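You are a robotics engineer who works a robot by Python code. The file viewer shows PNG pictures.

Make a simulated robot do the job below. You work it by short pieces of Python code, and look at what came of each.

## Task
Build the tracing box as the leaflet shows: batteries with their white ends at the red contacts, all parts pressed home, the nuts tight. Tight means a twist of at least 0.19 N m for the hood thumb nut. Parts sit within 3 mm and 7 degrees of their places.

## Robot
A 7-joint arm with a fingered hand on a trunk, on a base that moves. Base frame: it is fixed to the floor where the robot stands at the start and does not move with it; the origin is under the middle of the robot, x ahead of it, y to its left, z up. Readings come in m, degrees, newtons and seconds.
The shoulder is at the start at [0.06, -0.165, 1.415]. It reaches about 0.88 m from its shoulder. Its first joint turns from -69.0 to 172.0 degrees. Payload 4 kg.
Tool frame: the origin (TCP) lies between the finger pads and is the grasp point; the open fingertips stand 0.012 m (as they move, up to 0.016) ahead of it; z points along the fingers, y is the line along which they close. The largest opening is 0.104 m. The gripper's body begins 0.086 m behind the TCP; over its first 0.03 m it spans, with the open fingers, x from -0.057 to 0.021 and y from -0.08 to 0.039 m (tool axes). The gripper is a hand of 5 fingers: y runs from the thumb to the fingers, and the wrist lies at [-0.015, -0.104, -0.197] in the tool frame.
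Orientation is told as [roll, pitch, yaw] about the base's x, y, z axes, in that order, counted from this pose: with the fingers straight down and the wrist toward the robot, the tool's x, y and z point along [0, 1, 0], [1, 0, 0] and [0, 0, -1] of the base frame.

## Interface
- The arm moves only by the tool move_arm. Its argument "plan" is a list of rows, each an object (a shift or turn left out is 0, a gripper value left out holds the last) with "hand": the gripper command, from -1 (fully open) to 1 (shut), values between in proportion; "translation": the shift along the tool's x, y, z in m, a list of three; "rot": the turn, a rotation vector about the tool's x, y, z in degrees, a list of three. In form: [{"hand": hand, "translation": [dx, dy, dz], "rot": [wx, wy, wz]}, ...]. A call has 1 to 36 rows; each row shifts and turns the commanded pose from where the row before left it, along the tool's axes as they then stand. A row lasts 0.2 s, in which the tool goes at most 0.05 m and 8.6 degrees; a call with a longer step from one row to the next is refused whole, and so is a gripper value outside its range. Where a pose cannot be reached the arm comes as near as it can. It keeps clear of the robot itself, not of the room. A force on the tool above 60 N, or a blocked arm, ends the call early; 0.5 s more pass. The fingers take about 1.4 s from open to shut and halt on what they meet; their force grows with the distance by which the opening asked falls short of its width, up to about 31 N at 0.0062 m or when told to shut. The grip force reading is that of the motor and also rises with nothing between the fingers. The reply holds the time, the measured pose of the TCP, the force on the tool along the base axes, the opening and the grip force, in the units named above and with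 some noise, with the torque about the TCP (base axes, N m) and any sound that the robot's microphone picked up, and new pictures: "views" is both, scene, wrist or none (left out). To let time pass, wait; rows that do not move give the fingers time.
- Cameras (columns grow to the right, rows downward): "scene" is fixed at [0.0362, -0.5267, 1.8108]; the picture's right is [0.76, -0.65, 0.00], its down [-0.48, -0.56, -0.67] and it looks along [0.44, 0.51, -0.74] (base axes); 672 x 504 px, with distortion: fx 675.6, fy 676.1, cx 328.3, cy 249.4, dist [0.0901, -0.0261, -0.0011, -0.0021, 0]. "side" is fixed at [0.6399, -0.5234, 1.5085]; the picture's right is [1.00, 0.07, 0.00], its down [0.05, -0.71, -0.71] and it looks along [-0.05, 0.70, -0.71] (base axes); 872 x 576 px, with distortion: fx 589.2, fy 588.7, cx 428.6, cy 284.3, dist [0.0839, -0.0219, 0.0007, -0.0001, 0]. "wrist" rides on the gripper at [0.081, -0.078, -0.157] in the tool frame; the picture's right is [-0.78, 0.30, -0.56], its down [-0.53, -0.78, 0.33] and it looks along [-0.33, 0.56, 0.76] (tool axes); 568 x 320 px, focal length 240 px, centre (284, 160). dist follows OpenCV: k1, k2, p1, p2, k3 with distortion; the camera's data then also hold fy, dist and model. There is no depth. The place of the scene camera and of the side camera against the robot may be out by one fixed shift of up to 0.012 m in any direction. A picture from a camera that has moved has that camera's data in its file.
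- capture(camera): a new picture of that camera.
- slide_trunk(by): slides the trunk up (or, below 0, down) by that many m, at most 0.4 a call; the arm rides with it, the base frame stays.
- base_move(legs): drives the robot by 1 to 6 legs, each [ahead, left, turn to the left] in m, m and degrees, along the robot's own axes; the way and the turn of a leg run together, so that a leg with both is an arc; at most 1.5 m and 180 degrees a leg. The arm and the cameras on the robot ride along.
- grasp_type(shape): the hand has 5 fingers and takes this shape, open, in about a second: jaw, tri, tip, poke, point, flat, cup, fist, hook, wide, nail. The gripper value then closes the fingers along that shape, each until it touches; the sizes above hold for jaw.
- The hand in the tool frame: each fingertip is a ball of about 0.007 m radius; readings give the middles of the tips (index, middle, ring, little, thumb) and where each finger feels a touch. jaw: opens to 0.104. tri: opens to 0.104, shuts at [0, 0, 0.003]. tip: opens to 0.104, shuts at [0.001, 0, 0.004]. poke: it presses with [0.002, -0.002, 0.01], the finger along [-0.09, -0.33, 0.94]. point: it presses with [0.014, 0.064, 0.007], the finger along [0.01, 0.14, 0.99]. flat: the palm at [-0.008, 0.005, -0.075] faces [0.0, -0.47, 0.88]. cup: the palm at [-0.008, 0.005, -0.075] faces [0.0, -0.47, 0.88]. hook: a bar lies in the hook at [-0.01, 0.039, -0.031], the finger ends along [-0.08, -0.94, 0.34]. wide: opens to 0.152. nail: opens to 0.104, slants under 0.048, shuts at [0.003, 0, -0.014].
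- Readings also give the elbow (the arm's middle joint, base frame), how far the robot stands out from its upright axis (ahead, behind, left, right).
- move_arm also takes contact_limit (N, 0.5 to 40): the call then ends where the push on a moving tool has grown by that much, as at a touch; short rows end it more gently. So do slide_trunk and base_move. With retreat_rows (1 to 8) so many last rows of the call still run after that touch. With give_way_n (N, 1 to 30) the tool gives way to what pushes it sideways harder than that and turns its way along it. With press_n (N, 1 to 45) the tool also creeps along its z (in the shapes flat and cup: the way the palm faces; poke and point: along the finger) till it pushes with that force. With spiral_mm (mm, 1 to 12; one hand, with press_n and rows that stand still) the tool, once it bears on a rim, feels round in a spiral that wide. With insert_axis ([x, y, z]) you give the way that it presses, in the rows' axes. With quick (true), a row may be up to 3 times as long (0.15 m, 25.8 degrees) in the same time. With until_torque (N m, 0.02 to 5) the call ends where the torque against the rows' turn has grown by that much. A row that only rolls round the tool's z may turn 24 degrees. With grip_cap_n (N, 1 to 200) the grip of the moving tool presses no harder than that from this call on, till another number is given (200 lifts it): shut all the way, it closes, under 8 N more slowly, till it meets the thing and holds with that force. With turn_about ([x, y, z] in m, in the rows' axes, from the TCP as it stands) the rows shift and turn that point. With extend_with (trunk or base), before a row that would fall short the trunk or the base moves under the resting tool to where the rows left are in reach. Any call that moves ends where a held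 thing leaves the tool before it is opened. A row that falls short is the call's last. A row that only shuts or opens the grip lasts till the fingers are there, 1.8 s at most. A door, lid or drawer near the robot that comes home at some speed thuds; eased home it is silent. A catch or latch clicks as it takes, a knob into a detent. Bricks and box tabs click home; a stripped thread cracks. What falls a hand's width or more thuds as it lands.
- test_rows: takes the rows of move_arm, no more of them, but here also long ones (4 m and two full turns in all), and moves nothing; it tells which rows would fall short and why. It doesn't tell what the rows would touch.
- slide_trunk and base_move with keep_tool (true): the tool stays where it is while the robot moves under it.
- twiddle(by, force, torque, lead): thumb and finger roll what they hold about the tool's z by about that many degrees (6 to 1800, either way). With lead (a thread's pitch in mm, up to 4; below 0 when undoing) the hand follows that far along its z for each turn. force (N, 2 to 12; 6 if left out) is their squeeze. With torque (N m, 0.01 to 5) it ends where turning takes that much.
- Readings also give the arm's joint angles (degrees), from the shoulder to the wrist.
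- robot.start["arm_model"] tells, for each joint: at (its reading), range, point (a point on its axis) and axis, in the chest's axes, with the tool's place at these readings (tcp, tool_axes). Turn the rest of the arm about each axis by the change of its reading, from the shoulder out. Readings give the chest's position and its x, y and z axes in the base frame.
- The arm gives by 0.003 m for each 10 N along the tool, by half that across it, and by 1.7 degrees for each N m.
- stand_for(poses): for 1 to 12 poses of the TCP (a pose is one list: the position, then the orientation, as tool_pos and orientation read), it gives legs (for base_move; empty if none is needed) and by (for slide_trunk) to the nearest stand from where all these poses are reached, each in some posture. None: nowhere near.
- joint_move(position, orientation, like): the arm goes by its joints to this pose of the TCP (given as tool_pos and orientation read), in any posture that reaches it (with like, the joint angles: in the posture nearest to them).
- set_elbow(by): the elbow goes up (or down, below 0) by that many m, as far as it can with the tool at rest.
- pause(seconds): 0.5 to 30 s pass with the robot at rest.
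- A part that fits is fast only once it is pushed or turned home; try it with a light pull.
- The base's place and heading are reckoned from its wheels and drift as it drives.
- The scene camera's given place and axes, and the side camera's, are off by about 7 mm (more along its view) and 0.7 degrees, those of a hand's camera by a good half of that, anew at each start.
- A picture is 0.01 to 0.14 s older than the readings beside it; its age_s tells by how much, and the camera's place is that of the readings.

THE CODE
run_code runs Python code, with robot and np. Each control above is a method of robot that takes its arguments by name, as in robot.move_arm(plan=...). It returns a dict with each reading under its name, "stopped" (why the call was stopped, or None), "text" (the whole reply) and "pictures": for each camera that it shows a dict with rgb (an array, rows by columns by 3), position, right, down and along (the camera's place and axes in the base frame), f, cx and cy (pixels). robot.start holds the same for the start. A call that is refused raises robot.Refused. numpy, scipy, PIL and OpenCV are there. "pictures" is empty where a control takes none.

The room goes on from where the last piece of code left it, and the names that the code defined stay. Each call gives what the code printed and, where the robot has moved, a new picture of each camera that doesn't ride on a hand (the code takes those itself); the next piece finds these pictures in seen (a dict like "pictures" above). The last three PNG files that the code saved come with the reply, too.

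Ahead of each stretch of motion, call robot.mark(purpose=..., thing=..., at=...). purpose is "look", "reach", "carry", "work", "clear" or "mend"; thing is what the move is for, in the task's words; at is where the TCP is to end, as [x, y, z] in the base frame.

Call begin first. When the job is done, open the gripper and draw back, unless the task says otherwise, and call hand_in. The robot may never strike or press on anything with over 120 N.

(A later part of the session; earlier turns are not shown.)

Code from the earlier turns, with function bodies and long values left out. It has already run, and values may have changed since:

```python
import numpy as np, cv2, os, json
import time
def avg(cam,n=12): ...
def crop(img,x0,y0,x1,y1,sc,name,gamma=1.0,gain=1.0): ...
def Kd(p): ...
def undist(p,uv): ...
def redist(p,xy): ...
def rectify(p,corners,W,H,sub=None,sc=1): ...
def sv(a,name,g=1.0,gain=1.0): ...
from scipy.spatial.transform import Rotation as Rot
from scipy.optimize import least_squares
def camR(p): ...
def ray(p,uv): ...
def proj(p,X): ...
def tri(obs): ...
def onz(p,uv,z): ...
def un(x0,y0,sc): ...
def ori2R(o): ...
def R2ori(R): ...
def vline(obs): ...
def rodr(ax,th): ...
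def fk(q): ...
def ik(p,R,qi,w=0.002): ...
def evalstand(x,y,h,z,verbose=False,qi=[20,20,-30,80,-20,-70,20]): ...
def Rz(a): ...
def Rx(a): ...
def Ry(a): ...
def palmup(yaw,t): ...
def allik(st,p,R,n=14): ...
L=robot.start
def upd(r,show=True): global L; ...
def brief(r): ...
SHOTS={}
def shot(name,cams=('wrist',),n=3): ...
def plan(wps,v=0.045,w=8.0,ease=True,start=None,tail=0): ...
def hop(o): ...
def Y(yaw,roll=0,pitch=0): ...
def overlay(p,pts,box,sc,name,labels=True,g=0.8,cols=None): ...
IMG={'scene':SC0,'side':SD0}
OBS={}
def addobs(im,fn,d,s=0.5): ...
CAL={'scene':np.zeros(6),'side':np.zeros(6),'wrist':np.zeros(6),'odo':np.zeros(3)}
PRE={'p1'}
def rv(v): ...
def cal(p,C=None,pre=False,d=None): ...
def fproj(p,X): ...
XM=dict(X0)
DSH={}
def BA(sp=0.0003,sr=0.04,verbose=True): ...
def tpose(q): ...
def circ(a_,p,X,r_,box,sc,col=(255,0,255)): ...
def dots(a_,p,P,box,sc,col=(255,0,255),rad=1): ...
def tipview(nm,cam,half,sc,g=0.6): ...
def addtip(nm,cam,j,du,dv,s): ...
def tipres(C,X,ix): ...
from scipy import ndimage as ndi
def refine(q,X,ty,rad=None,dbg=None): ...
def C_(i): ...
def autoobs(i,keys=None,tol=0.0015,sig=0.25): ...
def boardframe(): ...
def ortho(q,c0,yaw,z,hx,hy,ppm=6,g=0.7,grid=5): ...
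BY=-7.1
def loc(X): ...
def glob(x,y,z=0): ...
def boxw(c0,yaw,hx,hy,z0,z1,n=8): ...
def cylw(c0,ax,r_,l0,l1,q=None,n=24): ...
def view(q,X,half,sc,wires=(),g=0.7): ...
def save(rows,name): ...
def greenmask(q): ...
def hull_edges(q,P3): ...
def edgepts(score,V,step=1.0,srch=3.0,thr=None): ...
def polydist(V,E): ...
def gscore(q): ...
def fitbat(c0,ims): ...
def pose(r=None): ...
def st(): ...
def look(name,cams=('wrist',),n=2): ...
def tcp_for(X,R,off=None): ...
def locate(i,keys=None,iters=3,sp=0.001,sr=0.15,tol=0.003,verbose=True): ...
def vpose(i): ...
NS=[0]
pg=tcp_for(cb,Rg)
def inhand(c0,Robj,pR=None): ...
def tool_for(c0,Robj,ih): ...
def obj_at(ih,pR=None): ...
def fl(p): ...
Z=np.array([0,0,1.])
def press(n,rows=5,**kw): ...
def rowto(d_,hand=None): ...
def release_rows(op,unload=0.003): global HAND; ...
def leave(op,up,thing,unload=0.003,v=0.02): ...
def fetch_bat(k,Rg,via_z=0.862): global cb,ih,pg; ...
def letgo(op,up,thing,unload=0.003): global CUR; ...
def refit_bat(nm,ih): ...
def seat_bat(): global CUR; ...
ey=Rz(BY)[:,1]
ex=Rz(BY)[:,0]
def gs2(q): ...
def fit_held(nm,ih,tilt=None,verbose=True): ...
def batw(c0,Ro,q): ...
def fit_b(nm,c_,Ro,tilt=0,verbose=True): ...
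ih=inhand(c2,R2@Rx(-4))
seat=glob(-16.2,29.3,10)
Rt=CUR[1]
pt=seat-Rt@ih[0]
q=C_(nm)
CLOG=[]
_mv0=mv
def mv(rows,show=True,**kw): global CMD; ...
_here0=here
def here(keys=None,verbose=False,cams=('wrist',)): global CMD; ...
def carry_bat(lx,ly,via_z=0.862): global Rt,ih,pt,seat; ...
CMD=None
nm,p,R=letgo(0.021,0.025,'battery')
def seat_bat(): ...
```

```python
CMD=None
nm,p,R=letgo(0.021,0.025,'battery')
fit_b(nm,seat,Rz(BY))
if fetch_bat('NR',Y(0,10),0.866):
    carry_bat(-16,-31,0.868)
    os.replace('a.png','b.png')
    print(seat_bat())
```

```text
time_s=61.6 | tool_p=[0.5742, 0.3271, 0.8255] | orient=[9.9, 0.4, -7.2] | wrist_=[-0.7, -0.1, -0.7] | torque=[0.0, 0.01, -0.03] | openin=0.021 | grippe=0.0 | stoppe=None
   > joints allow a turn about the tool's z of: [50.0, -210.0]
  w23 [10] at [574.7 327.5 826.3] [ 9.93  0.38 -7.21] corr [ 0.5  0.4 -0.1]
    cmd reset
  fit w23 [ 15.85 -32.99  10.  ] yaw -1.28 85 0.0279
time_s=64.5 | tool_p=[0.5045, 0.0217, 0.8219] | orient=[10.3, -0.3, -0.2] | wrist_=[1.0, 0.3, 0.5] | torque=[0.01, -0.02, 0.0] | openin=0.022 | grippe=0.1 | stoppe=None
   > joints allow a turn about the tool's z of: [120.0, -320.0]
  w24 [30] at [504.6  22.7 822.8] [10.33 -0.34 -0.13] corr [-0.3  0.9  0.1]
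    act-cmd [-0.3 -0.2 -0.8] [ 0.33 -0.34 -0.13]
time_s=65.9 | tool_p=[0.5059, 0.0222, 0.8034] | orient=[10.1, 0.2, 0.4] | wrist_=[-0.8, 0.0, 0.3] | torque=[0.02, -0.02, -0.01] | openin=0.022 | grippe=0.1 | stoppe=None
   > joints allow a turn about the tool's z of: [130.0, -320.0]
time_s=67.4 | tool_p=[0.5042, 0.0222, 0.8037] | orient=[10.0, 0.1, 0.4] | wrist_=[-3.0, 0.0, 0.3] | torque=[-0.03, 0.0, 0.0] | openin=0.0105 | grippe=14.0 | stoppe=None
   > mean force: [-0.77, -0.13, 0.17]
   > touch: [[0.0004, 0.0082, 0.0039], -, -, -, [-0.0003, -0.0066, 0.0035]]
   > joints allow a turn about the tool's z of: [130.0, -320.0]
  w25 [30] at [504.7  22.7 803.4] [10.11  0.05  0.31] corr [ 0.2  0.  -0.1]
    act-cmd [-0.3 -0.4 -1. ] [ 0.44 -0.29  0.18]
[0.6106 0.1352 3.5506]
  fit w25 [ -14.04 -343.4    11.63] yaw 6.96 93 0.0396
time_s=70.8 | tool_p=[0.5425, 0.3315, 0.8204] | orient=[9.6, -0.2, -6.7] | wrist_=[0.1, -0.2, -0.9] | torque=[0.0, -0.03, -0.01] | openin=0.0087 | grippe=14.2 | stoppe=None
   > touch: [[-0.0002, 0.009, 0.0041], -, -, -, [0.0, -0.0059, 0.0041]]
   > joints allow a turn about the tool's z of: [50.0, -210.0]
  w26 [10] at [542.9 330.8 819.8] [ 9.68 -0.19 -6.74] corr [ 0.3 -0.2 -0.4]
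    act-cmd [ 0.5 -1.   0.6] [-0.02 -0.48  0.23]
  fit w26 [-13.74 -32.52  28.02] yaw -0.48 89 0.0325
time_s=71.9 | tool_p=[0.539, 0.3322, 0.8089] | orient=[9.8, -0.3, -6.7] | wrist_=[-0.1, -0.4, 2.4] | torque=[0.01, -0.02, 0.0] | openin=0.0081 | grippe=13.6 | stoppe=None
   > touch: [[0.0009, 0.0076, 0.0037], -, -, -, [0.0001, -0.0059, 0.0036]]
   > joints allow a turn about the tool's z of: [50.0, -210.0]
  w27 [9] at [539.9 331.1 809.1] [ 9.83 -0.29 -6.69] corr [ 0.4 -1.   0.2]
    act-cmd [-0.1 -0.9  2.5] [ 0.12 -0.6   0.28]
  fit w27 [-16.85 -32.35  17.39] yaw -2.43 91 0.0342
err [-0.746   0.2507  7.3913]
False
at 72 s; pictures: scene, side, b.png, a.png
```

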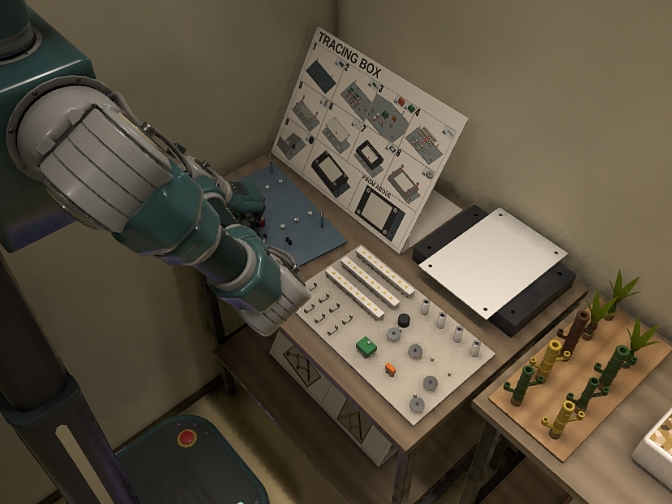

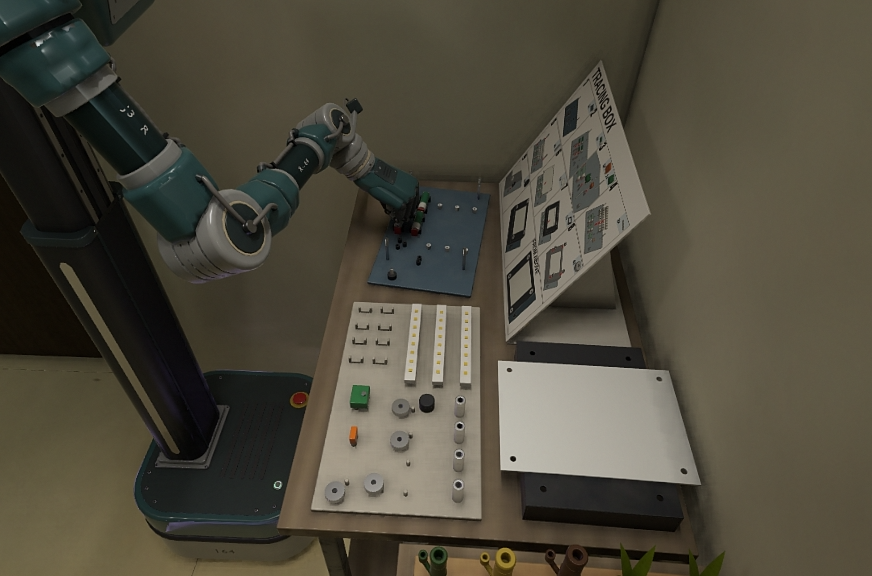

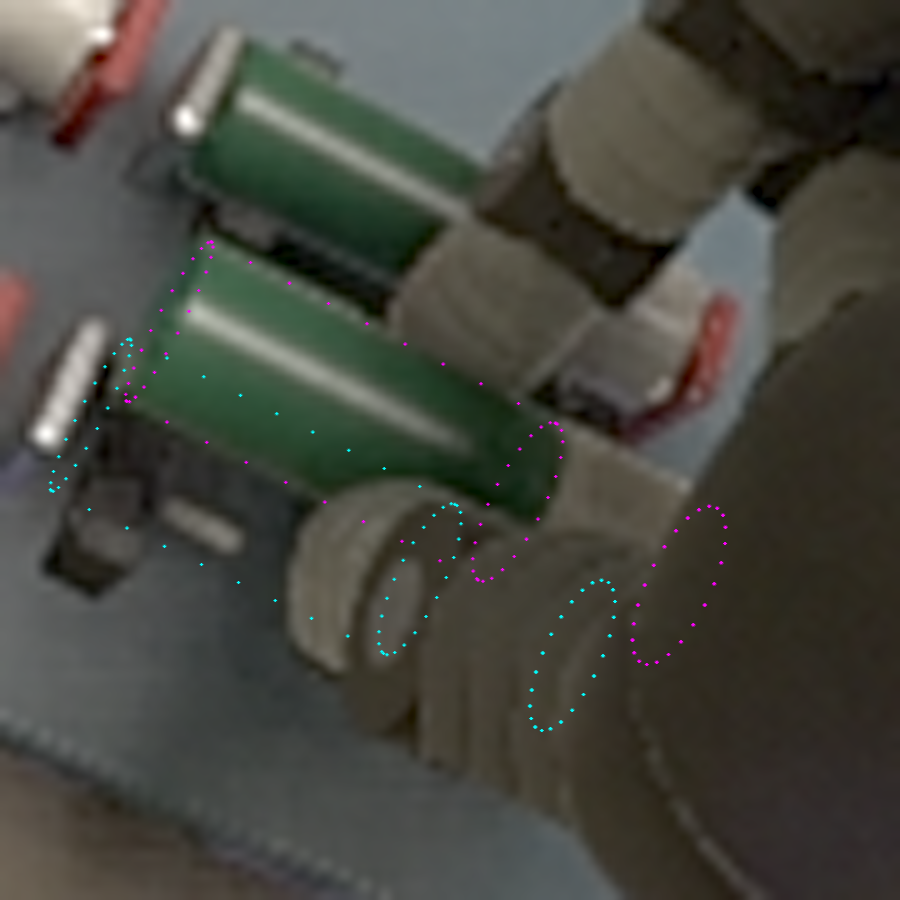

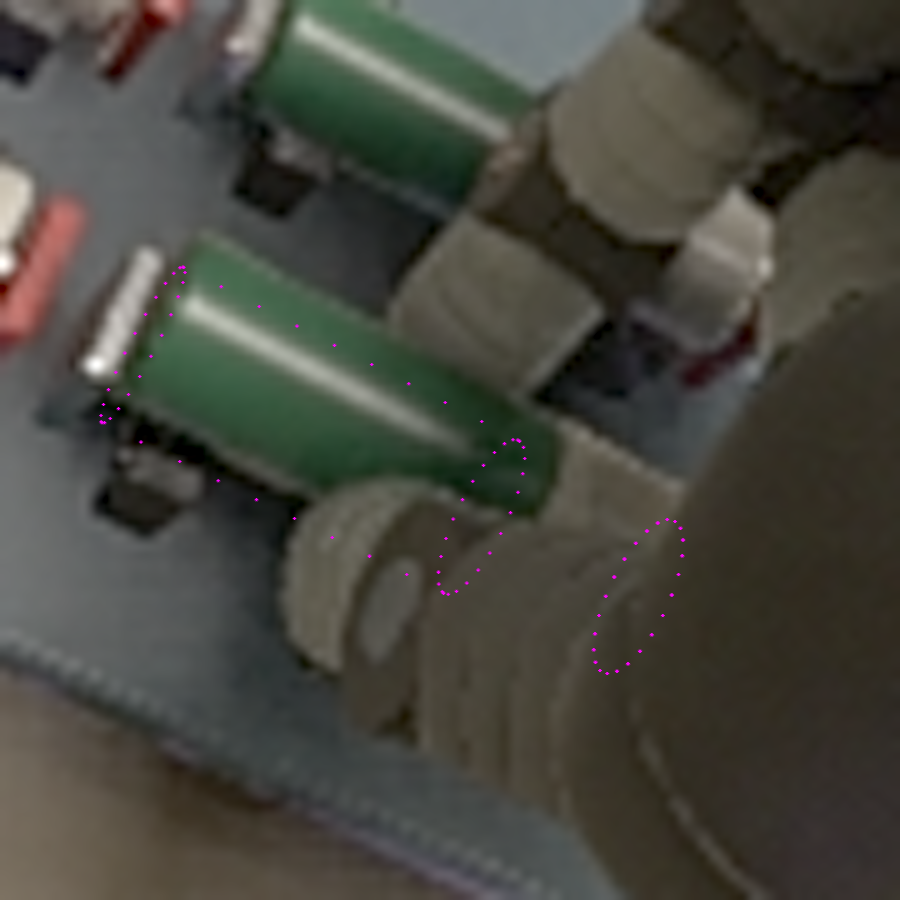

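```python
p,R=CUR
r=mv([rowto(ex*0.0004)]+[{'hand':1.0}]*6,press_n=12,insert_axis=fl(R.T@[0,0,-1.]))
nm,p,R=here();c_,Ro=fit_b(nm,*obj_at(ih));q=C_(nm)
save([[view(q,CUR[0]+[0.005,0.006,0],48,10,[batw(seat,Rz(BY),q)],g=0.5)]],'a.png')
# modules, from the pictures taken so far
save([[view(C_(i),np.array([0.522,-0.068,0.80]),h_,s_,g=0.7) for i,h_,s_ in (('p4',25,10),('w24',31,8))],[view(C_(i),np.array([0.522,-0.068,0.80]),h_,s_,g=0.7) for i,h_,s_ in (('side',18,14),('scene',18,14))]],'b.png')
save([[view(C_(i),np.array([0.522,-0.125,0.80]),h_,s_,g=0.7) for i,h_,s_ in (('p2',18,14),('w24',25,10))],[view(C_(i),np.array([0.522,-0.125,0.80]),h_,s_,g=0.7) for i,h_,s_ in (('side',18,14),('scene',18,14))]],'c.png')
```

```text
time_s=73.5 | tool_p=[0.5395, 0.3313, 0.8029] | orient=[10.0, -0.3, -6.6] | wrist_=[-1.5, -0.1, 9.5] | torque=[0.0, 0.0, -0.01] | openin=0.008 | grippe=13.4 | stoppe=None
   > mean force: [-2.41, -0.35, 7.34]
   > touch: [[0.0013, 0.0082, 0.0041], -, -, -, [0.0007, -0.0054, 0.0026]]
   > joints allow a turn about the tool's z of: [50.0, -210.0]
   > heard: snap
  w28 [10] at [540.  331.2 802.7] [10.   -0.33 -6.62] corr [ 0.2 -0.3  0. ]
    cmd reset
  fit w28 [-16.57 -32.48  10.99] yaw -1.67 91 0.0315
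at 74 s; pictures: scene, side, a.png, b.png, c.png
```

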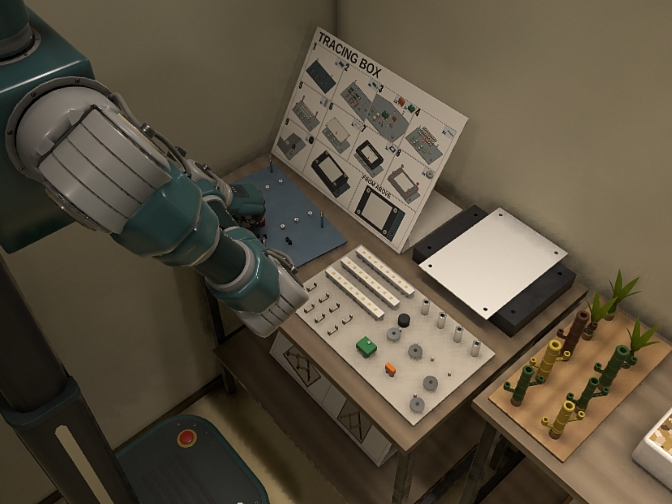

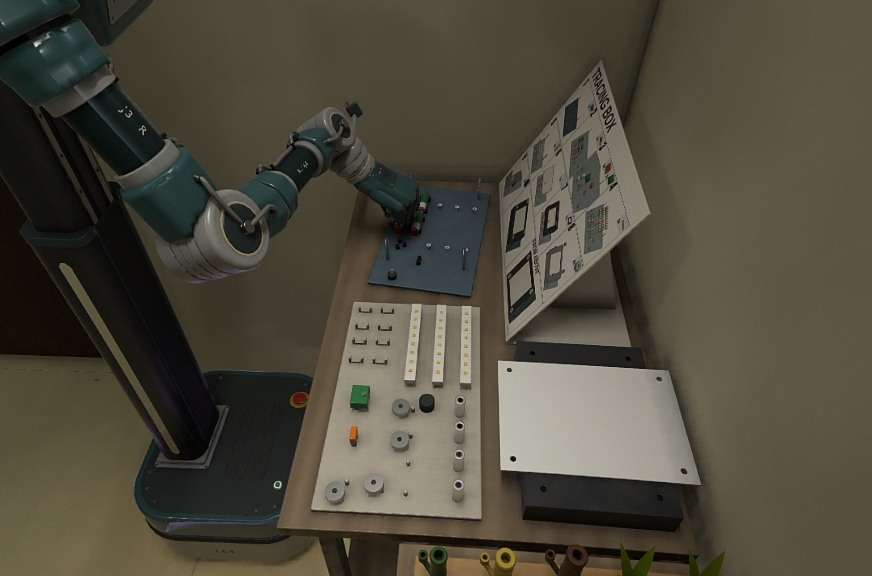

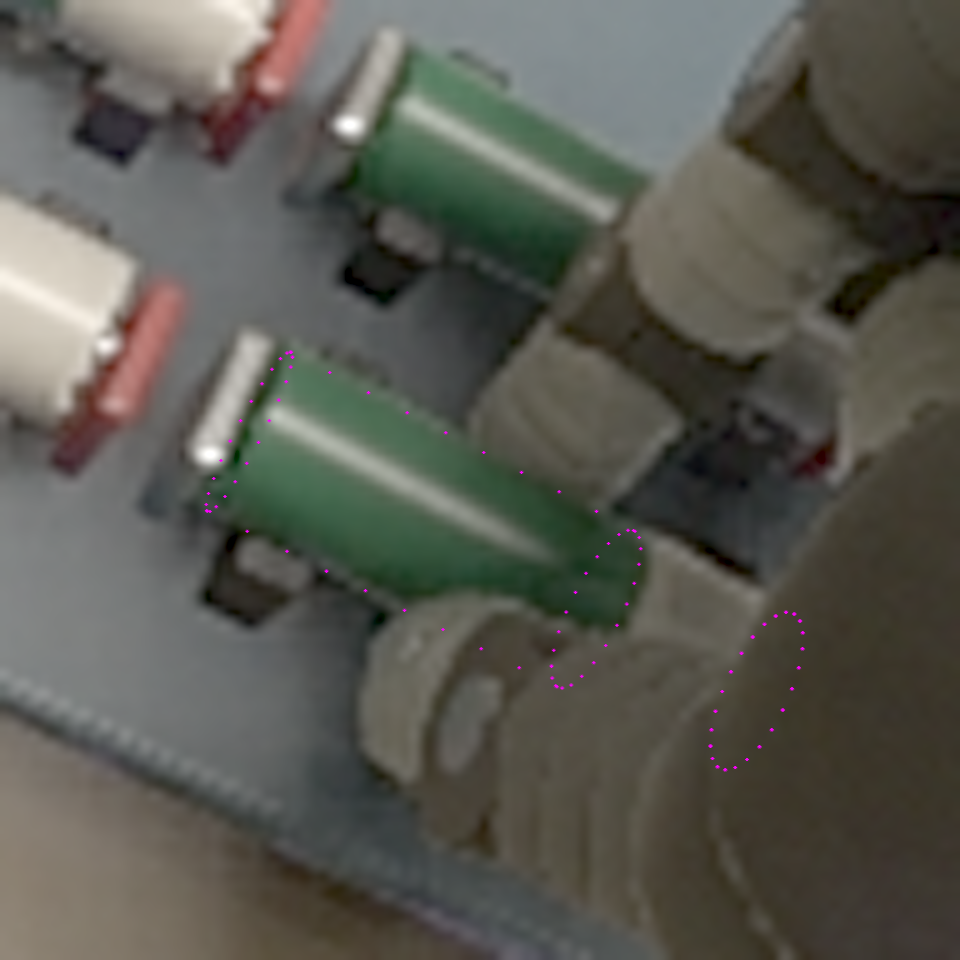

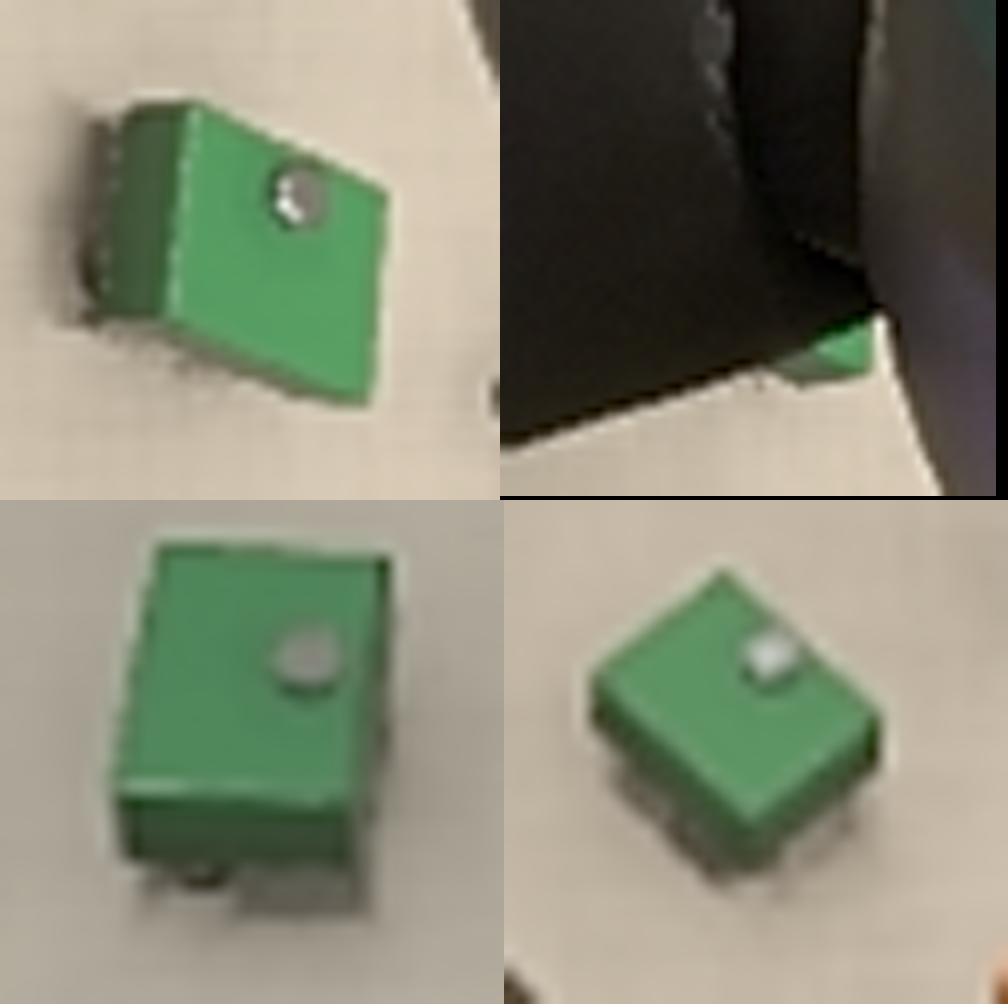

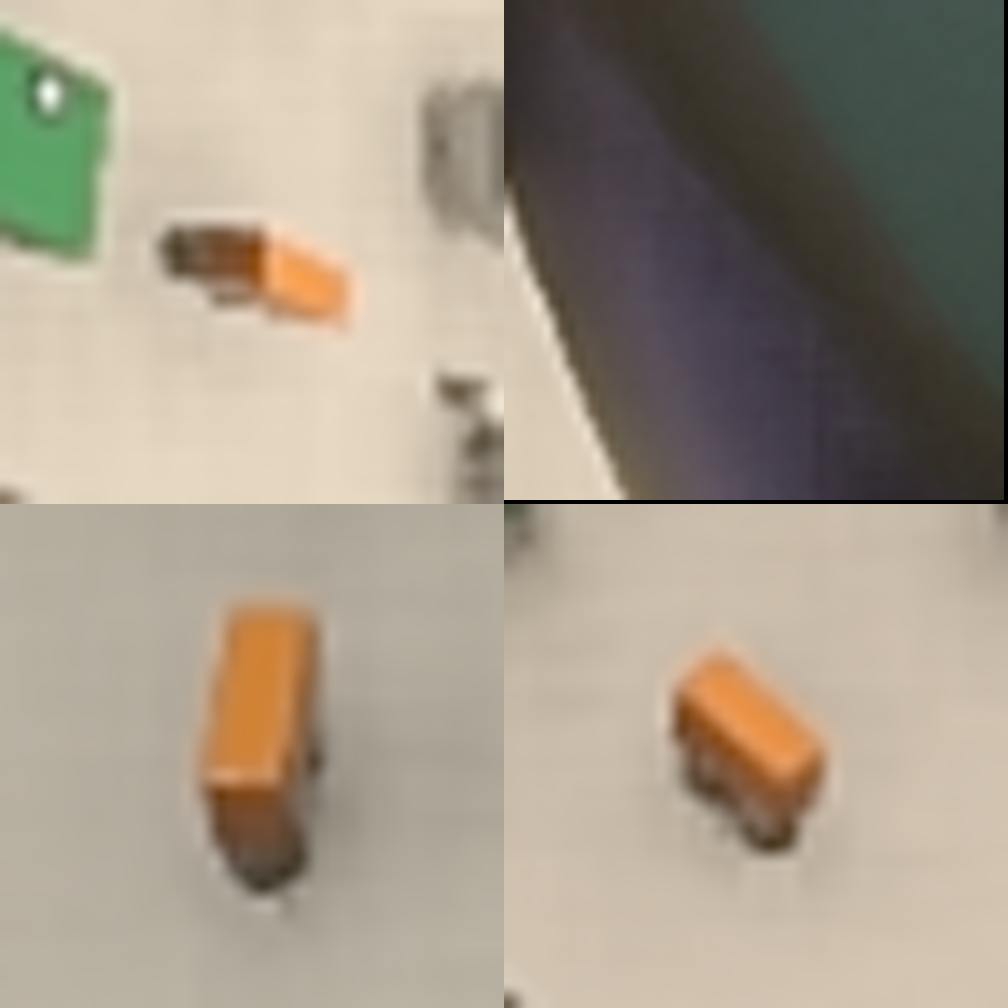

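```python
for nm in ('w1','w3','w7','w13','w18','w20','w24','w26'):
    for k,uv in IMG[nm]['ob'].items():
        if np.linalg.norm(fproj(C_(nm),XM[k])[0]-uv)<0.6 and not (k[0] in 'dh' and nm in ('w3','w13','w20','w26')): OBS[(nm,k)]=(uv,0.25)
for i in ('scene','side'):
    for k in ('P11','P21','P12','P22'): OBS.pop((i,k),None)
t=time.time();BA(sp=0.0006,sr=0.08);print(time.time()-t)
HC=np.mean([XM[k] for k in ('P11','P21','P12','P22','M11','M21','M12','M22')],0);print(HC*1000);boardframe()
for k in ('s1L','s2L','s3L','s1R','s2R','s3R'): print(k,loc(XM[k]))
```

```text
scene [ 5.9134  0.6229 -1.3355] [-0.5655 -0.0806  0.4932]
side [ 5.6183 -5.5305 -9.6443] [-0.0524  0.2986  0.0461]
wrist [ 1.9485 -1.4275 -1.0053] [ 0.1921  0.2867 -0.0633]
wrist sd [0.4753 0.3759 0.6061] [0.0689 0.0688 0.0755] odo [-0.0005 -0.0056  0.0028]
p1 47 rms 0.23 worst s1R 0.91 (array([-0.19,  0.  , -0.35]), array([ 0.06,  0.08, -0.  ]))
p2 25 rms 0.4 worst s3L 0.96 (array([-0.21,  0.49,  0.71]), array([-0.02, -0.02, -0.04]))
p3 18 rms 0.31 worst bFR 1.07 (array([-0.58,  0.09, -0.34]), array([-0.01,  0.09,  0.01]))
p4 31 rms 0.16 worst bFR 0.48 (array([-0.15, -0.17,  0.24]), array([ 0.07, -0.03, -0.06]))
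p5 19 rms 0.13 worst hFL 0.41 (array([ 0.28, -0.54,  0.26]), array([-0.03, -0.05,  0.04]))
scene 82 rms 0.33 worst bNL 1.25 
side 82 rms 0.27 worst bNL 1.09 
w1 18 rms 0.1 worst P22 0.19 (array([0.13, 0.37, 0.17]), array([ 0.  , -0.01,  0.01]))
w13 3 rms 0.12 worst s2L 0.17 (array([-0.06, -0.18,  0.  ]), array([-0.01,  0.  , -0.01]))
w18 29 rms 0.1 worst hNL 0.26 (array([ 0.  , -0.16,  0.08]), array([-0.03, -0.04,  0.02]))
w20 5 rms 0.13 worst P12 0.15 (array([ 0.49, -0.6 , -0.25]), array([-0.04,  0.  ,  0.02]))
w24 30 rms 0.09 worst s1R 0.22 (array([-0.12,  0.65,  0.03]), array([-0.  , -0.01,  0.02]))
w26 4 rms 0.17 worst M12 0.26 (array([ 0.02,  0.08, -0.61]), array([ 0.01,  0.02, -0.03]))
w3 6 rms 0.13 worst M12 0.17 (array([0.05, 0.02, 0.07]), array([ 0.01, -0.  ,  0.01]))
w7 25 rms 0.15 worst L34 0.34 (array([ 0.07,  0.02, -0.1 ]), array([-0.  , -0.01,  0.01]))
16.764026403427124
[560.7131 361.9116 788.2528]
yaw -7.027107165910449 -6.374891858782319 -7.076042627809492
s1L [47.823 32.708  7.359]
s2L [81.7608 32.6546  7.4638]
s3L [115.8877  32.8087   7.3083]
s1R [ 47.9785 -87.1275   7.4597]
s2R [ 81.7494 -87.3035   7.6256]
s3R [116.2012 -87.0583   7.2931]
at 74 s; pictures: none, as the robot has not moved
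```

```python
def fit_shape(mdl,x0,ims,scoref,thr,srch=2.0,prior=None,iters=3,fs=0.25):
    x=np.array(x0,float);S_={i:scoref(IMG[i]) for i in ims};Q={i:C_(i) for i in ims}
    for it in range(iters):
        E={i:edgepts(S_[i],hull_edges(Q[i],mdl(x)),step=0.7,srch=srch,thr=thr) for i in ims};E={i:e_ for i,e_ in E.items() if len(e_)>3}
        fn=lambda x:np.concatenate([polydist(hull_edges(Q[i],mdl(x)),E[i]) for i in E]+([prior(x)] if prior else []))
        r_=least_squares(fn,x,x_scale=0.001,loss='cauchy',f_scale=fs);x=r_.x
    return x,np.median(np.abs(r_.fun)),{i:len(e_) for i,e_ in E.items()}
ZB=HC[2]
def darks(q): A=q['rgb'][...,2];return -100*np.log(A+8)
SOCK={}
ims=['p3','p4','p5','w7','w13','w3','side']
for k,c0 in (('g1',XM['g1']),('g2',XM['g2']),('g3',np.array([0.541,0.2625,0])),('o1',XM['o1']),('o2',XM['o2'])):
    x,er,n=fit_shape(lambda x:cylw(np.r_[x[:2],ZB],Z,x[2],0,x[3]),[c0[0],c0[1],0.004,0.007],ims,darks,35)
    SOCK[k]=np.r_[x[:2],ZB+x[3]];print(k,x*1000,round(er,2),n,loc(SOCK[k]))
save([[view(C_(i),glob(0,-108,4),(40,30),7,[cylw(np.r_[s_[:2],ZB],Z,0.004,0,s_[2]-ZB,n=14) for s_ in SOCK.values()]) for i in r_] for r_ in (('p3','p4'),('p5','w7'))],'a.png')
def boxm(x): return boxw(np.r_[x[0],x[1],0],x[2]*1000,x[3]*1000,x[4]*1000,x[5]*1000,x[6]*1000,2)
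GM,er,n=fit_shape(boxm,[0.5215,-0.0665,0,0.012,0.0145,0.798,0.809],['p1','p2','p3','p4','p5','side','scene'],gs2,35,srch=2.5);print(GM*1000,er,n)
def ors(q): A=q['rgb'];return 300*(A[...,0]-A[...,2])/(A.sum(2)/3+20)
OM,er,n=fit_shape(boxm,[0.5225,-0.1225,0,0.004,0.009,0.797,0.808],['p2','p3','side','scene'],ors,60,srch=2.5);print(OM*1000,er,n)
bw=lambda x:boxw(np.r_[x[0],x[1],0],x[2]*1000,x[3]*1000,x[4]*1000,x[5]*1000,x[6]*1000,6)
save([[view(C_(i),np.array([0.522,-0.09,0.80]),h_,s_,[bw(GM),bw(OM)]) for i,h_,s_ in r_] for r_ in ((('p4',35,7),('p3',35,7)),(('side',35,7),('scene',35,7)))],'b.png')
print(XM['gdot'])
```

```text
g1 [543.4817 282.9881   3.7549   5.8446] 0.2 {'p3': 28, 'p4': 34, 'p5': 53, 'w7': 45, 'w13': 31, 'w3': 36, 'side': 30} [ -7.3441 -80.4482   5.8446]
g2 [553.336  272.767    3.6894   5.8136] 0.19 {'p3': 28, 'p4': 33, 'p5': 48, 'w7': 38, 'w13': 25, 'w3': 36, 'side': 28} [  3.6979 -89.3729   5.8136]
g3 [541.2781 265.1288   3.7117   5.5419] 0.19 {'p3': 28, 'p4': 32, 'p5': 41, 'w7': 39, 'w13': 31, 'w3': 35, 'side': 28} [ -7.3235 -98.4429   5.5419]
o1 [582.9071 235.9329   3.5236   6.3138] 0.21 {'p3': 28, 'p4': 32, 'p5': 36, 'w7': 36, 'side': 24} [  37.595  -122.2695    6.3138]
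o2 [581.8085 226.0231   3.6216   5.9013] 0.13 {'p3': 28, 'p4': 27, 'p5': 30, 'w7': 31, 'side': 26} [  37.7297 -132.2391    5.9013]
[522.5151 -64.5447  -0.0223  10.572   14.3844 797.142  808.871 ] 0.19696966689770062 {'p1': 68, 'p2': 73, 'p3': 82, 'p4': 129, 'p5': 40, 'side': 105, 'scene': 81}
[ 522.4011 -124.5535    0.8767    3.4872    9.0462  798.4251  809.1567] 0.18440424017964574 {'p2': 38, 'p3': 41, 'side': 60, 'scene': 46}
[ 0.528  -0.0644  0.8112]
at 74 s; pictures: a.png, b.png
```

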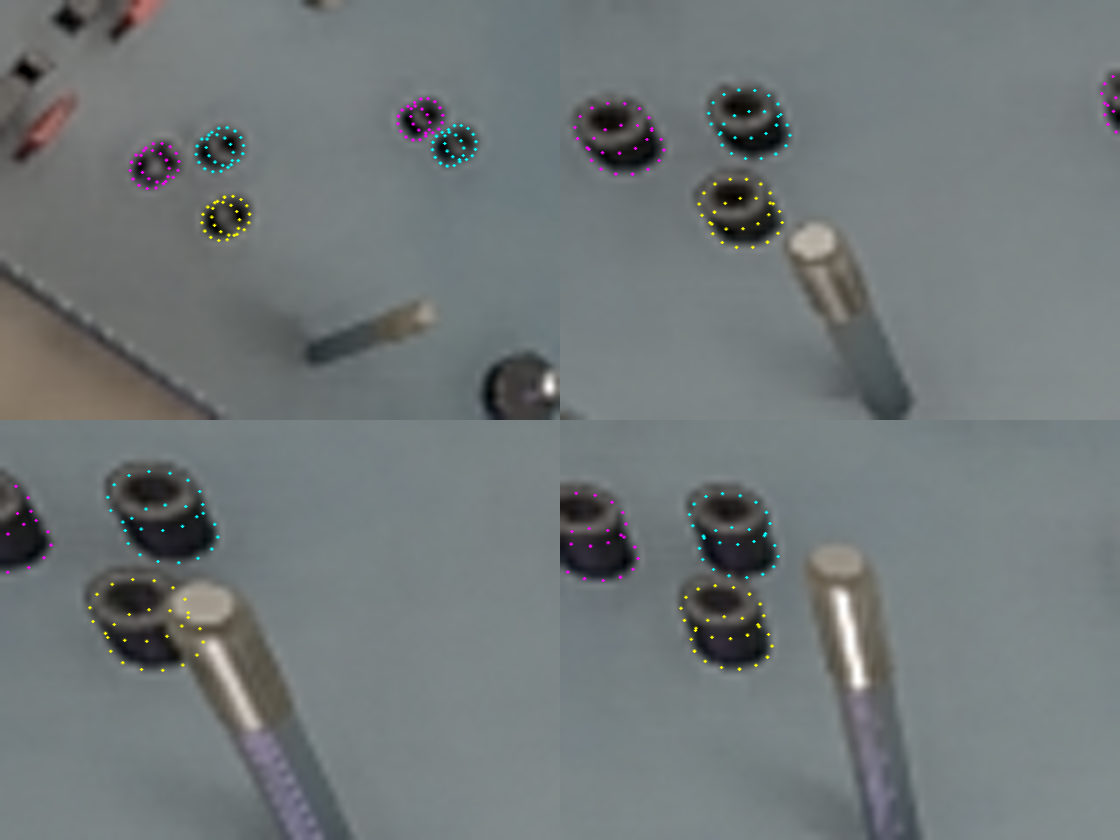

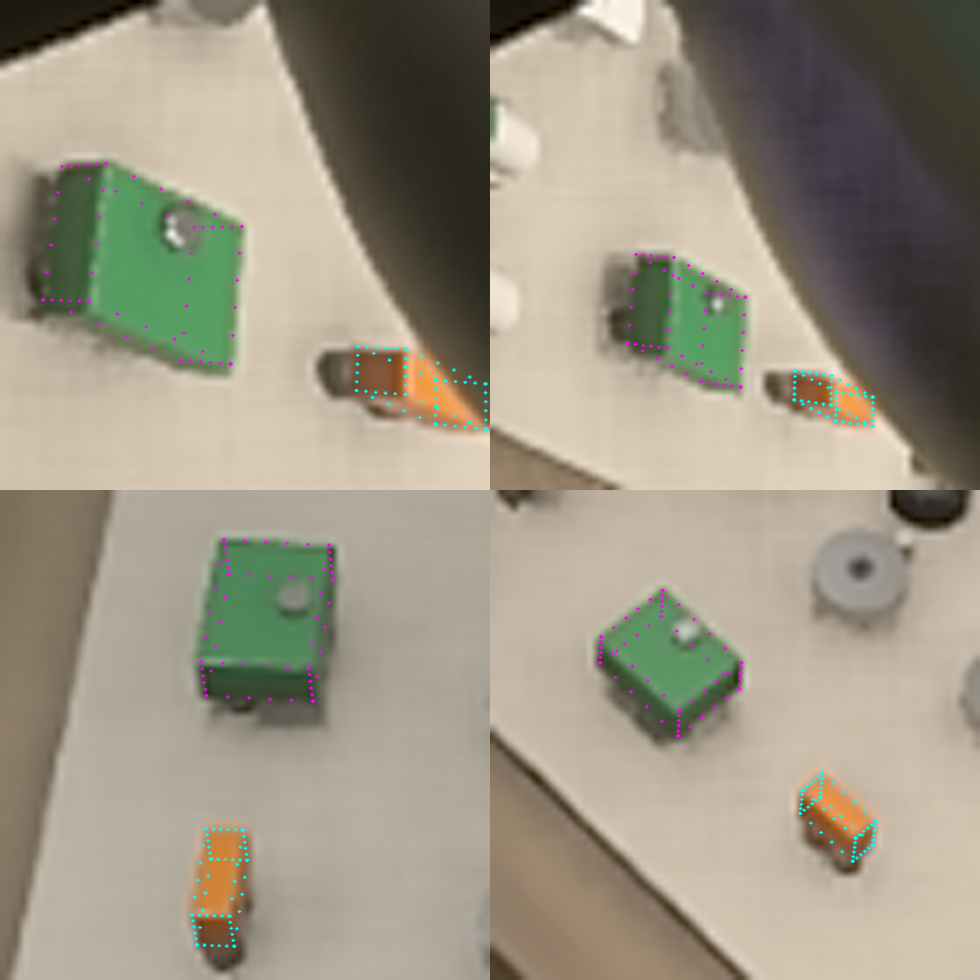

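```python
def toolpt(nm,cam,uv,xt):
    q=cal(SHOTS[(nm,cam)]);p,R=vpose(nm)
    if nm in PRE: Rr=rv([0,0,CAL['odo'][2]])
    o,d=ray(q,uv);o=R.T@(o-p);d=R.T@d;return (o+d*(xt-o[0])/d[0])*1000
s1=un(20,0,4);s4=un(280,170,5)
for k,uv,xt in (('litMCP',(790,668),-0.045),('litPIP',(797,782),-0.049),('litDIP',(738,757),-0.046),('ringPIP',(852,781),-0.034),('midPIP',(903,762),-0.017),('idxPIP',(946,708),-0.004),('thIP',(650,750),-0.008)): print('open',k,toolpt('p1','side',s1(*uv),xt))
for k,uv,xt in (('litPIP',(505,612),-0.049),('litDIP',(440,578),-0.046),('ringPIP',(556,594),-0.034),('midPIP',(597,548),-0.017),('th',(380,530),-0.009)): print('shut',k,toolpt('p4','side',s4(*uv),xt))
o=shot('j2',('wrist','side','scene'),3);IMG['j2']=o['wrist'];DSH['j2']=DSH['w28']
p,R=vpose('w28')
def handw(p,R):
    P=[]
    for y in np.arange(-0.07,0.051,0.01):
        for z in np.arange(-0.08,0.011,0.01): P.append([0,y,z])
    return np.array(P)@R.T+p
save([[view(cal(o['side']),p+Z*0.04,45,9,[],g=0.5)]],'a.png')
# hole centres of the black sockets
for k in SOCK:
    obs=[]
    for i in ('p4','p5','w7','w13','w3','w1','w24'):
        q=C_(i);r_=None
        X=np.r_[SOCK[k][:2],ZB+0.0074];uv=fproj(q,X)[0]
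        if not(8<uv[0]<560 and 8<uv[1]<312): continue
        S=10000;g_=np.arange(-34,35)/S;gx,gy=np.meshgrid(g_,g_);P=np.c_[X[0]+gx.ravel(),X[1]+gy.ravel(),np.full(gx.size,X[2])];U=fproj(q,P).reshape(gx.shape+(2,)).astype(np.float32)
        A=cv2.remap(np.asarray(q['rgb'],np.float32),U[...,0],U[...,1],cv2.INTER_CUBIC).mean(2);rr=np.hypot(gx,gy)
        lo=A[rr<0.0015].min();hi=np.percentile(A[(rr>0.0024)&(rr<0.0034)],60);m=(A<(lo+hi)/2)
        lab,n=ndi.label(m);m=lab==lab[34,34]
        if lab[34,34]==0 or (m&(rr>0.0033)).any() or hi-lo<12: continue
        Xn=np.array([X[0]+gx[m].mean(),X[1]+gy[m].mean(),X[2]]);obs.append((q,fproj(q,Xn)[0]));print(k,i,np.round(loc(Xn),2),round(np.sqrt(m.sum()/np.pi)/10,2))
    if len(obs)>2: X,e_=tri(obs);print('  tri',loc(X),e_*1000)
```

```text
open litMCP [-45.      21.3187 -79.4914]
open litPIP [-49.      14.8891 -42.0415]
open litDIP [-46.      -1.9149 -47.8602]
open ringPIP [-34.      24.2668 -31.842 ]
open midPIP [-17.      33.9084 -27.0504]
open idxPIP [ -4.     46.261 -38.748]
open thIP [ -8.     -49.6755 -20.0233]
shut litPIP [-49.      12.1394 -41.4947]
shut litDIP [-46.      -5.1354 -52.0161]
shut ringPIP [-34.      23.8502 -29.4474]
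shut midPIP [-17.      33.7022 -28.651 ]
shut th [ -9.     -30.1291 -20.9823]
g1 p4 [ -7.06 -80.16   7.4 ] 2.06
g1 p5 [ -7.11 -80.23   7.4 ] 2.16
g1 w7 [ -7.28 -80.34   7.4 ] 2.05
g1 w13 [ -7.31 -80.14   7.4 ] 1.75
g1 w3 [ -7.04 -80.72   7.4 ] 1.76
g1 w1 [ -7.24 -80.39   7.4 ] 2.16
  tri [ -7.1928 -80.3358   7.4785] 0.2559566658596033
g2 p4 [  3.98 -89.13   7.4 ] 2.07
g2 p5 [  3.89 -89.24   7.4 ] 2.15
g2 w7 [  3.82 -89.35   7.4 ] 2.0
g2 w13 [  3.35 -89.4    7.4 ] 1.6
g2 w3 [  4.13 -89.62   7.4 ] 1.71
g2 w1 [  3.77 -89.32   7.4 ] 2.16
  tri [  3.7694 -89.3822   7.5402] 0.4410859646038594
g3 p4 [ -7.11 -98.21   7.4 ] 2.05
g3 p5 [ -7.15 -98.25   7.4 ] 2.21
g3 w7 [ -7.25 -98.31   7.4 ] 2.11
g3 w13 [ -7.61 -98.05   7.4 ] 1.59
g3 w3 [ -7.02 -98.69   7.4 ] 1.78
g3 w1 [ -7.5  -98.25   7.4 ] 2.02
g3 w24 [ -7.51 -97.58   7.4 ] 1.61
  tri [ -7.3651 -98.2493   7.5633] 0.47878193798586216
o1 p4 [  37.94 -122.04    7.4 ] 1.96
o1 p5 [  38.02 -122.12    7.4 ] 2.09
o1 w7 [  37.96 -122.18    7.4 ] 2.09
o1 w1 [  37.89 -122.25    7.4 ] 2.09
o1 w24 [  38.23 -121.93    7.4 ] 1.95
  tri [  37.8574 -122.2638    7.6509] 0.16331977428659766
o2 p4 [  38.08 -132.13    7.4 ] 2.06
o2 p5 [  37.98 -132.1     7.4 ] 2.04
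o2 w7 [  37.96 -132.11    7.4 ] 2.03
o2 w1 [  37.84 -132.17    7.4 ] 2.12
o2 w24 [  38.2  -131.87    7.4 ] 2.02
  tri [  37.8452 -132.2388    7.6779] 0.15122133997571377
at 74 s; pictures: a.png
```

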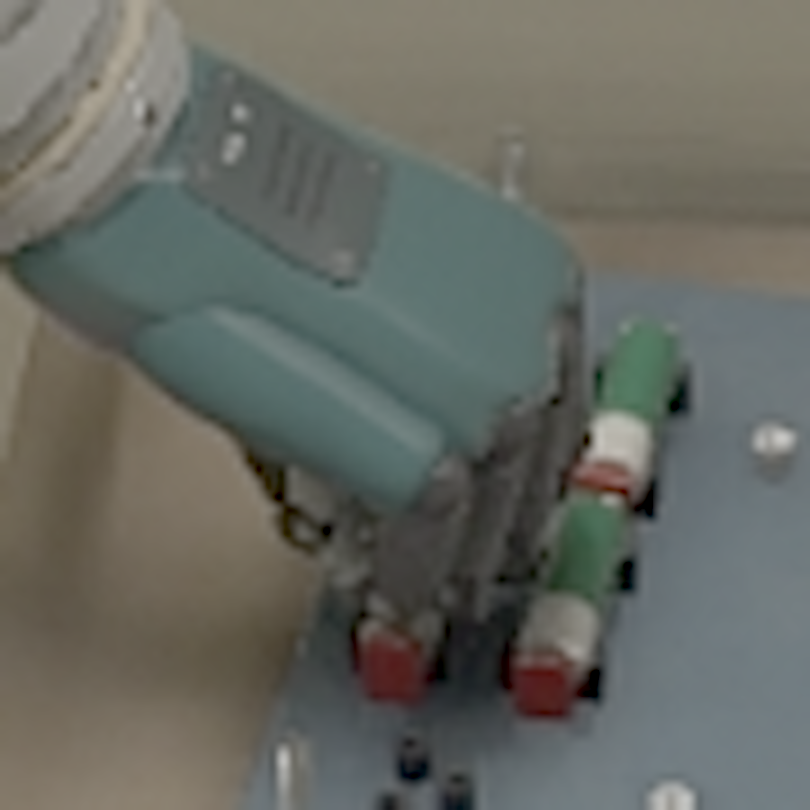

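```python
def approach(thing,c0,Rg,op,via_z,hover=0.02,back=0.04):
    global pg
    pg=tcp_for(c0,Rg);p,R=CUR
    robot.mark(purpose='reach',thing=thing,at=fl(pg))
    d_=(pg-p)[:2];n_=np.linalg.norm(d_);d_=d_/n_
    w_=[]
    if via_z-p[2]>0.008: w_.append((np.r_[p[:2]+d_*min(0.015,n_/4),via_z],R,None,0.035))
    w_.append((np.r_[pg[:2]-d_*min(back,n_/3),via_z],Rg,hop(op),0.045))
    if via_z-pg[2]-hover>0.025: w_.append((pg+Z*(hover+0.018),Rg,None,0.025))
    w_.append((pg+Z*hover,Rg,None,0.012))
    mv(plan(w_,start=CUR,tail=1));return here()
def grasp(c0,Rg,cap,lim=4):
    pg=tcp_for(c0,Rg)
    r=mv(plan([(pg,Rg,None,0.005)],start=CUR),contact_limit=lim)
    if r['stopped']: here();return None
    r=mv([{'hand':1.0}],grip_cap_n=cap)
    return here()
CMD=None
nm,p,R=letgo(0.021,0.025,'battery');fit_b(nm,seat,Rz(BY))
save([[view(C_(nm),glob(0,0,10),(90,60),6,g=0.6)]],'b.png')
cg=np.array([GM[0],GM[1],0.803])
nm,p,R=approach('green module',cg,Y(0),0.034,0.866,hover=0.024)
q=C_(nm);save([[view(q,cg,45,10,[bw(GM),bw(OM)])]],'a.png')
```

```text
time_s=75.6 | tool_p=[0.5396, 0.3291, 0.8271] | orient=[9.6, -0.2, -6.8] | wrist_=[0.1, -0.3, 0.0] | torque=[0.0, 0.0, -0.01] | openin=0.0239 | grippe=0.0 | stoppe=None
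   > joints allow a turn about the tool's z of: [50.0, -220.0]
  w29 [9] at [540.1 329.8 826.8] [ 9.7  -0.18 -6.82] corr [-0.2  0.  -0. ]
    cmd reset
  fit w29 [-16.07 -32.37  10.11] yaw -1.69 92 0.0399
time_s=78.8 | tool_p=[0.5212, -0.0637, 0.8286] | orient=[0.2, 0.0, 0.1] | wrist_=[0.8, 0.1, 0.3] | torque=[-0.01, 0.03, 0.01] | openin=0.036 | grippe=0.0 | stoppe=None
   > joints allow a turn about the tool's z of: [120.0, -60.0]
  w30 [30] at [522.4 -62.6 827.6] [0.28 0.01 0.09] corr [ 0.9  0.6 -0.3]
    act-cmd [-0.1  2.2 -3.1] [0.28 0.01 0.09]
at 79 s; pictures: scene, side, b.png, a.png
```

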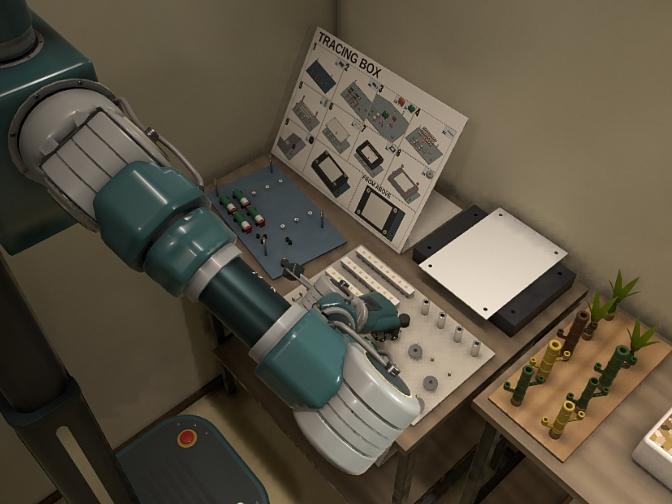

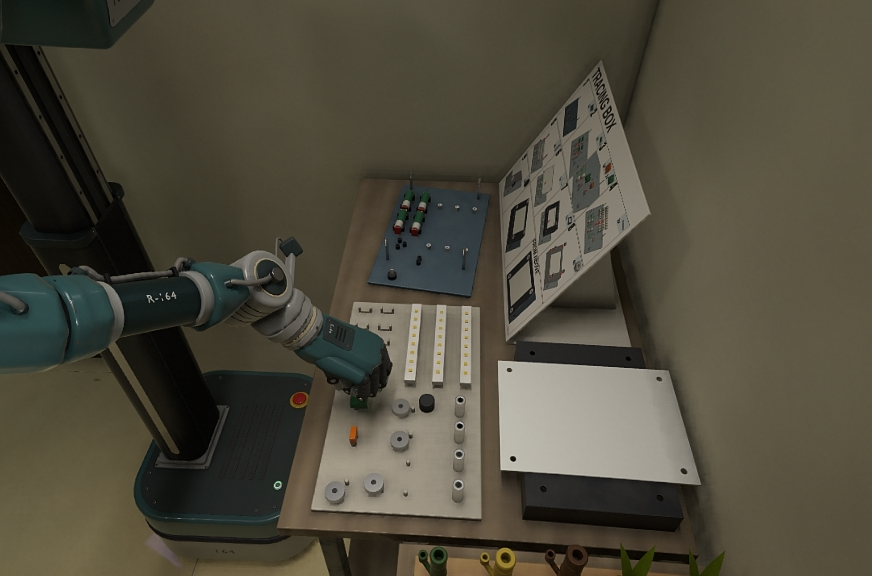

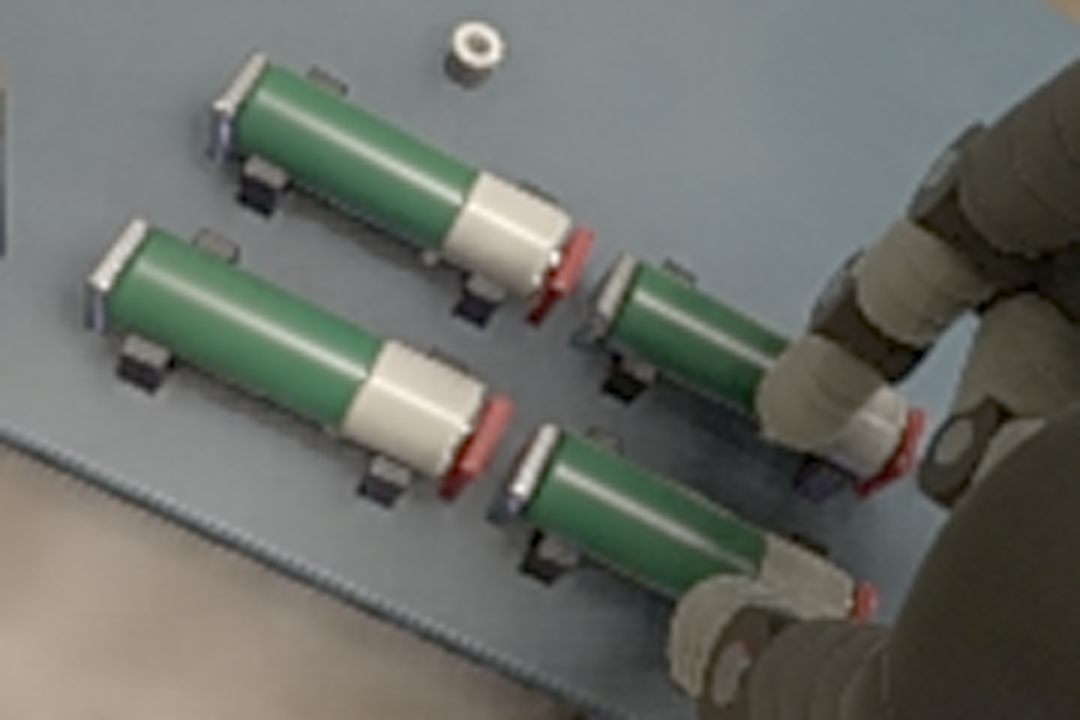

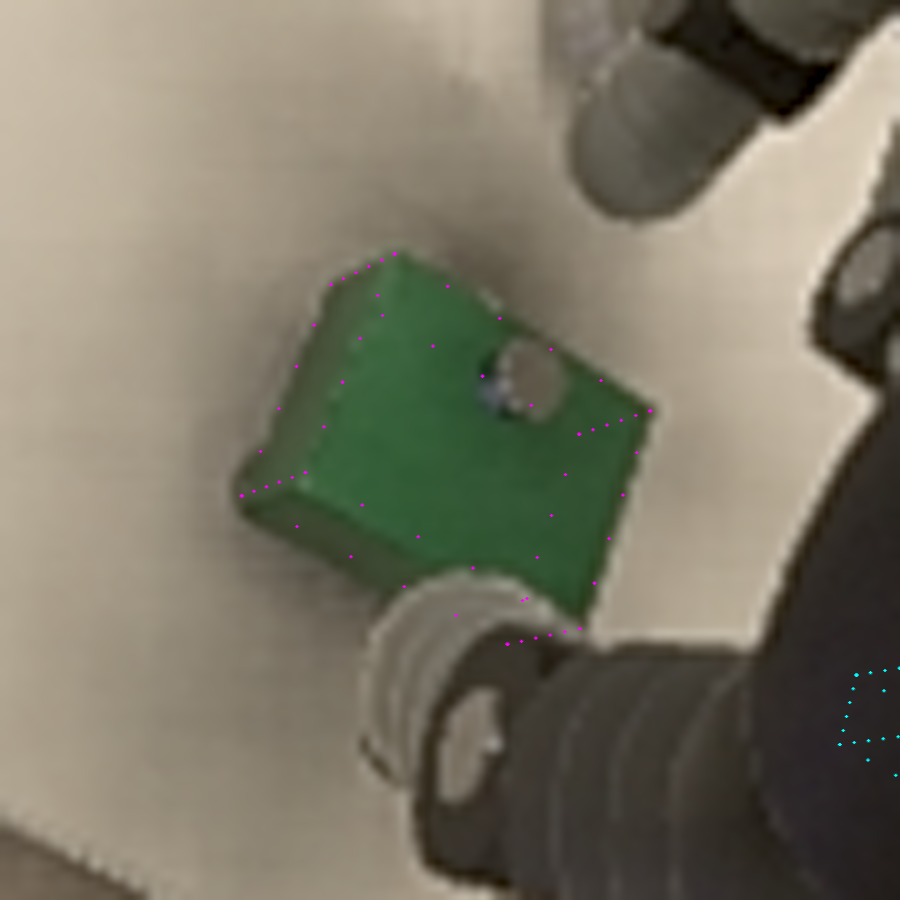

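```python
GM,er,n=fit_shape(boxm,GM,['p1','p2','p3','p4','p5','side','scene','w30'],gs2,35,srch=2.5);print(GM*1000,er,n)
cg=np.array([GM[0]-0.0002,GM[1],0.803])
nm,p,R=grasp(cg,Y(0),14);print(L['fingertips'])
q=C_(nm);save([[view(q,cg,45,10,[bw(GM)])]],'a.png')
```

```text
[522.458  -64.5673  -0.005   10.6554  14.0682 796.7628 809.3225] 0.20641738005781463 {'p1': 68, 'p2': 74, 'p3': 84, 'p4': 131, 'p5': 41, 'side': 104, 'scene': 80, 'w30': 139}
time_s=80.5 | tool_p=[0.5225, -0.067, 0.8065] | orient=[0.1, 0.0, 0.1] | wrist_=[0.9, -0.3, 0.7] | torque=[-0.01, -0.03, -0.02] | openin=0.036 | grippe=0.2 | stoppe=None
   > joints allow a turn about the tool's z of: [130.0, -320.0]
time_s=82.2 | tool_p=[0.5225, -0.0671, 0.8062] | orient=[0.1, 0.0, 0.1] | wrist_=[0.2, -0.2, 0.2] | torque=[0.02, -0.04, -0.01] | openin=0.0214 | grippe=13.6 | stoppe=None
   > mean force: [-0.03, 0.14, -0.09]
   > touch: [[0.0012, 0.0115, 0.0037], -, -, -, [0.0004, -0.0136, 0.0031]]
   > joints allow a turn about the tool's z of: [130.0, -320.0]
  w31 [28] at [523.6 -65.9 806.4] [ 0.25 -0.08  0.07] corr [ 0.5 -0.2 -0.1]
    act-cmd [ 1.2  1.3 -3.4] [ 0.53 -0.07  0.16]
[[0.0007, 0.0145, 0.003], [-0.0077, -0.0029, -0.0526], [-0.0244, -0.0074, -0.0618], [-0.0355, -0.0076, -0.0673], [0.0007, -0.0186, 0.0036]]
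at 82 s; pictures: scene, side, a.png
```

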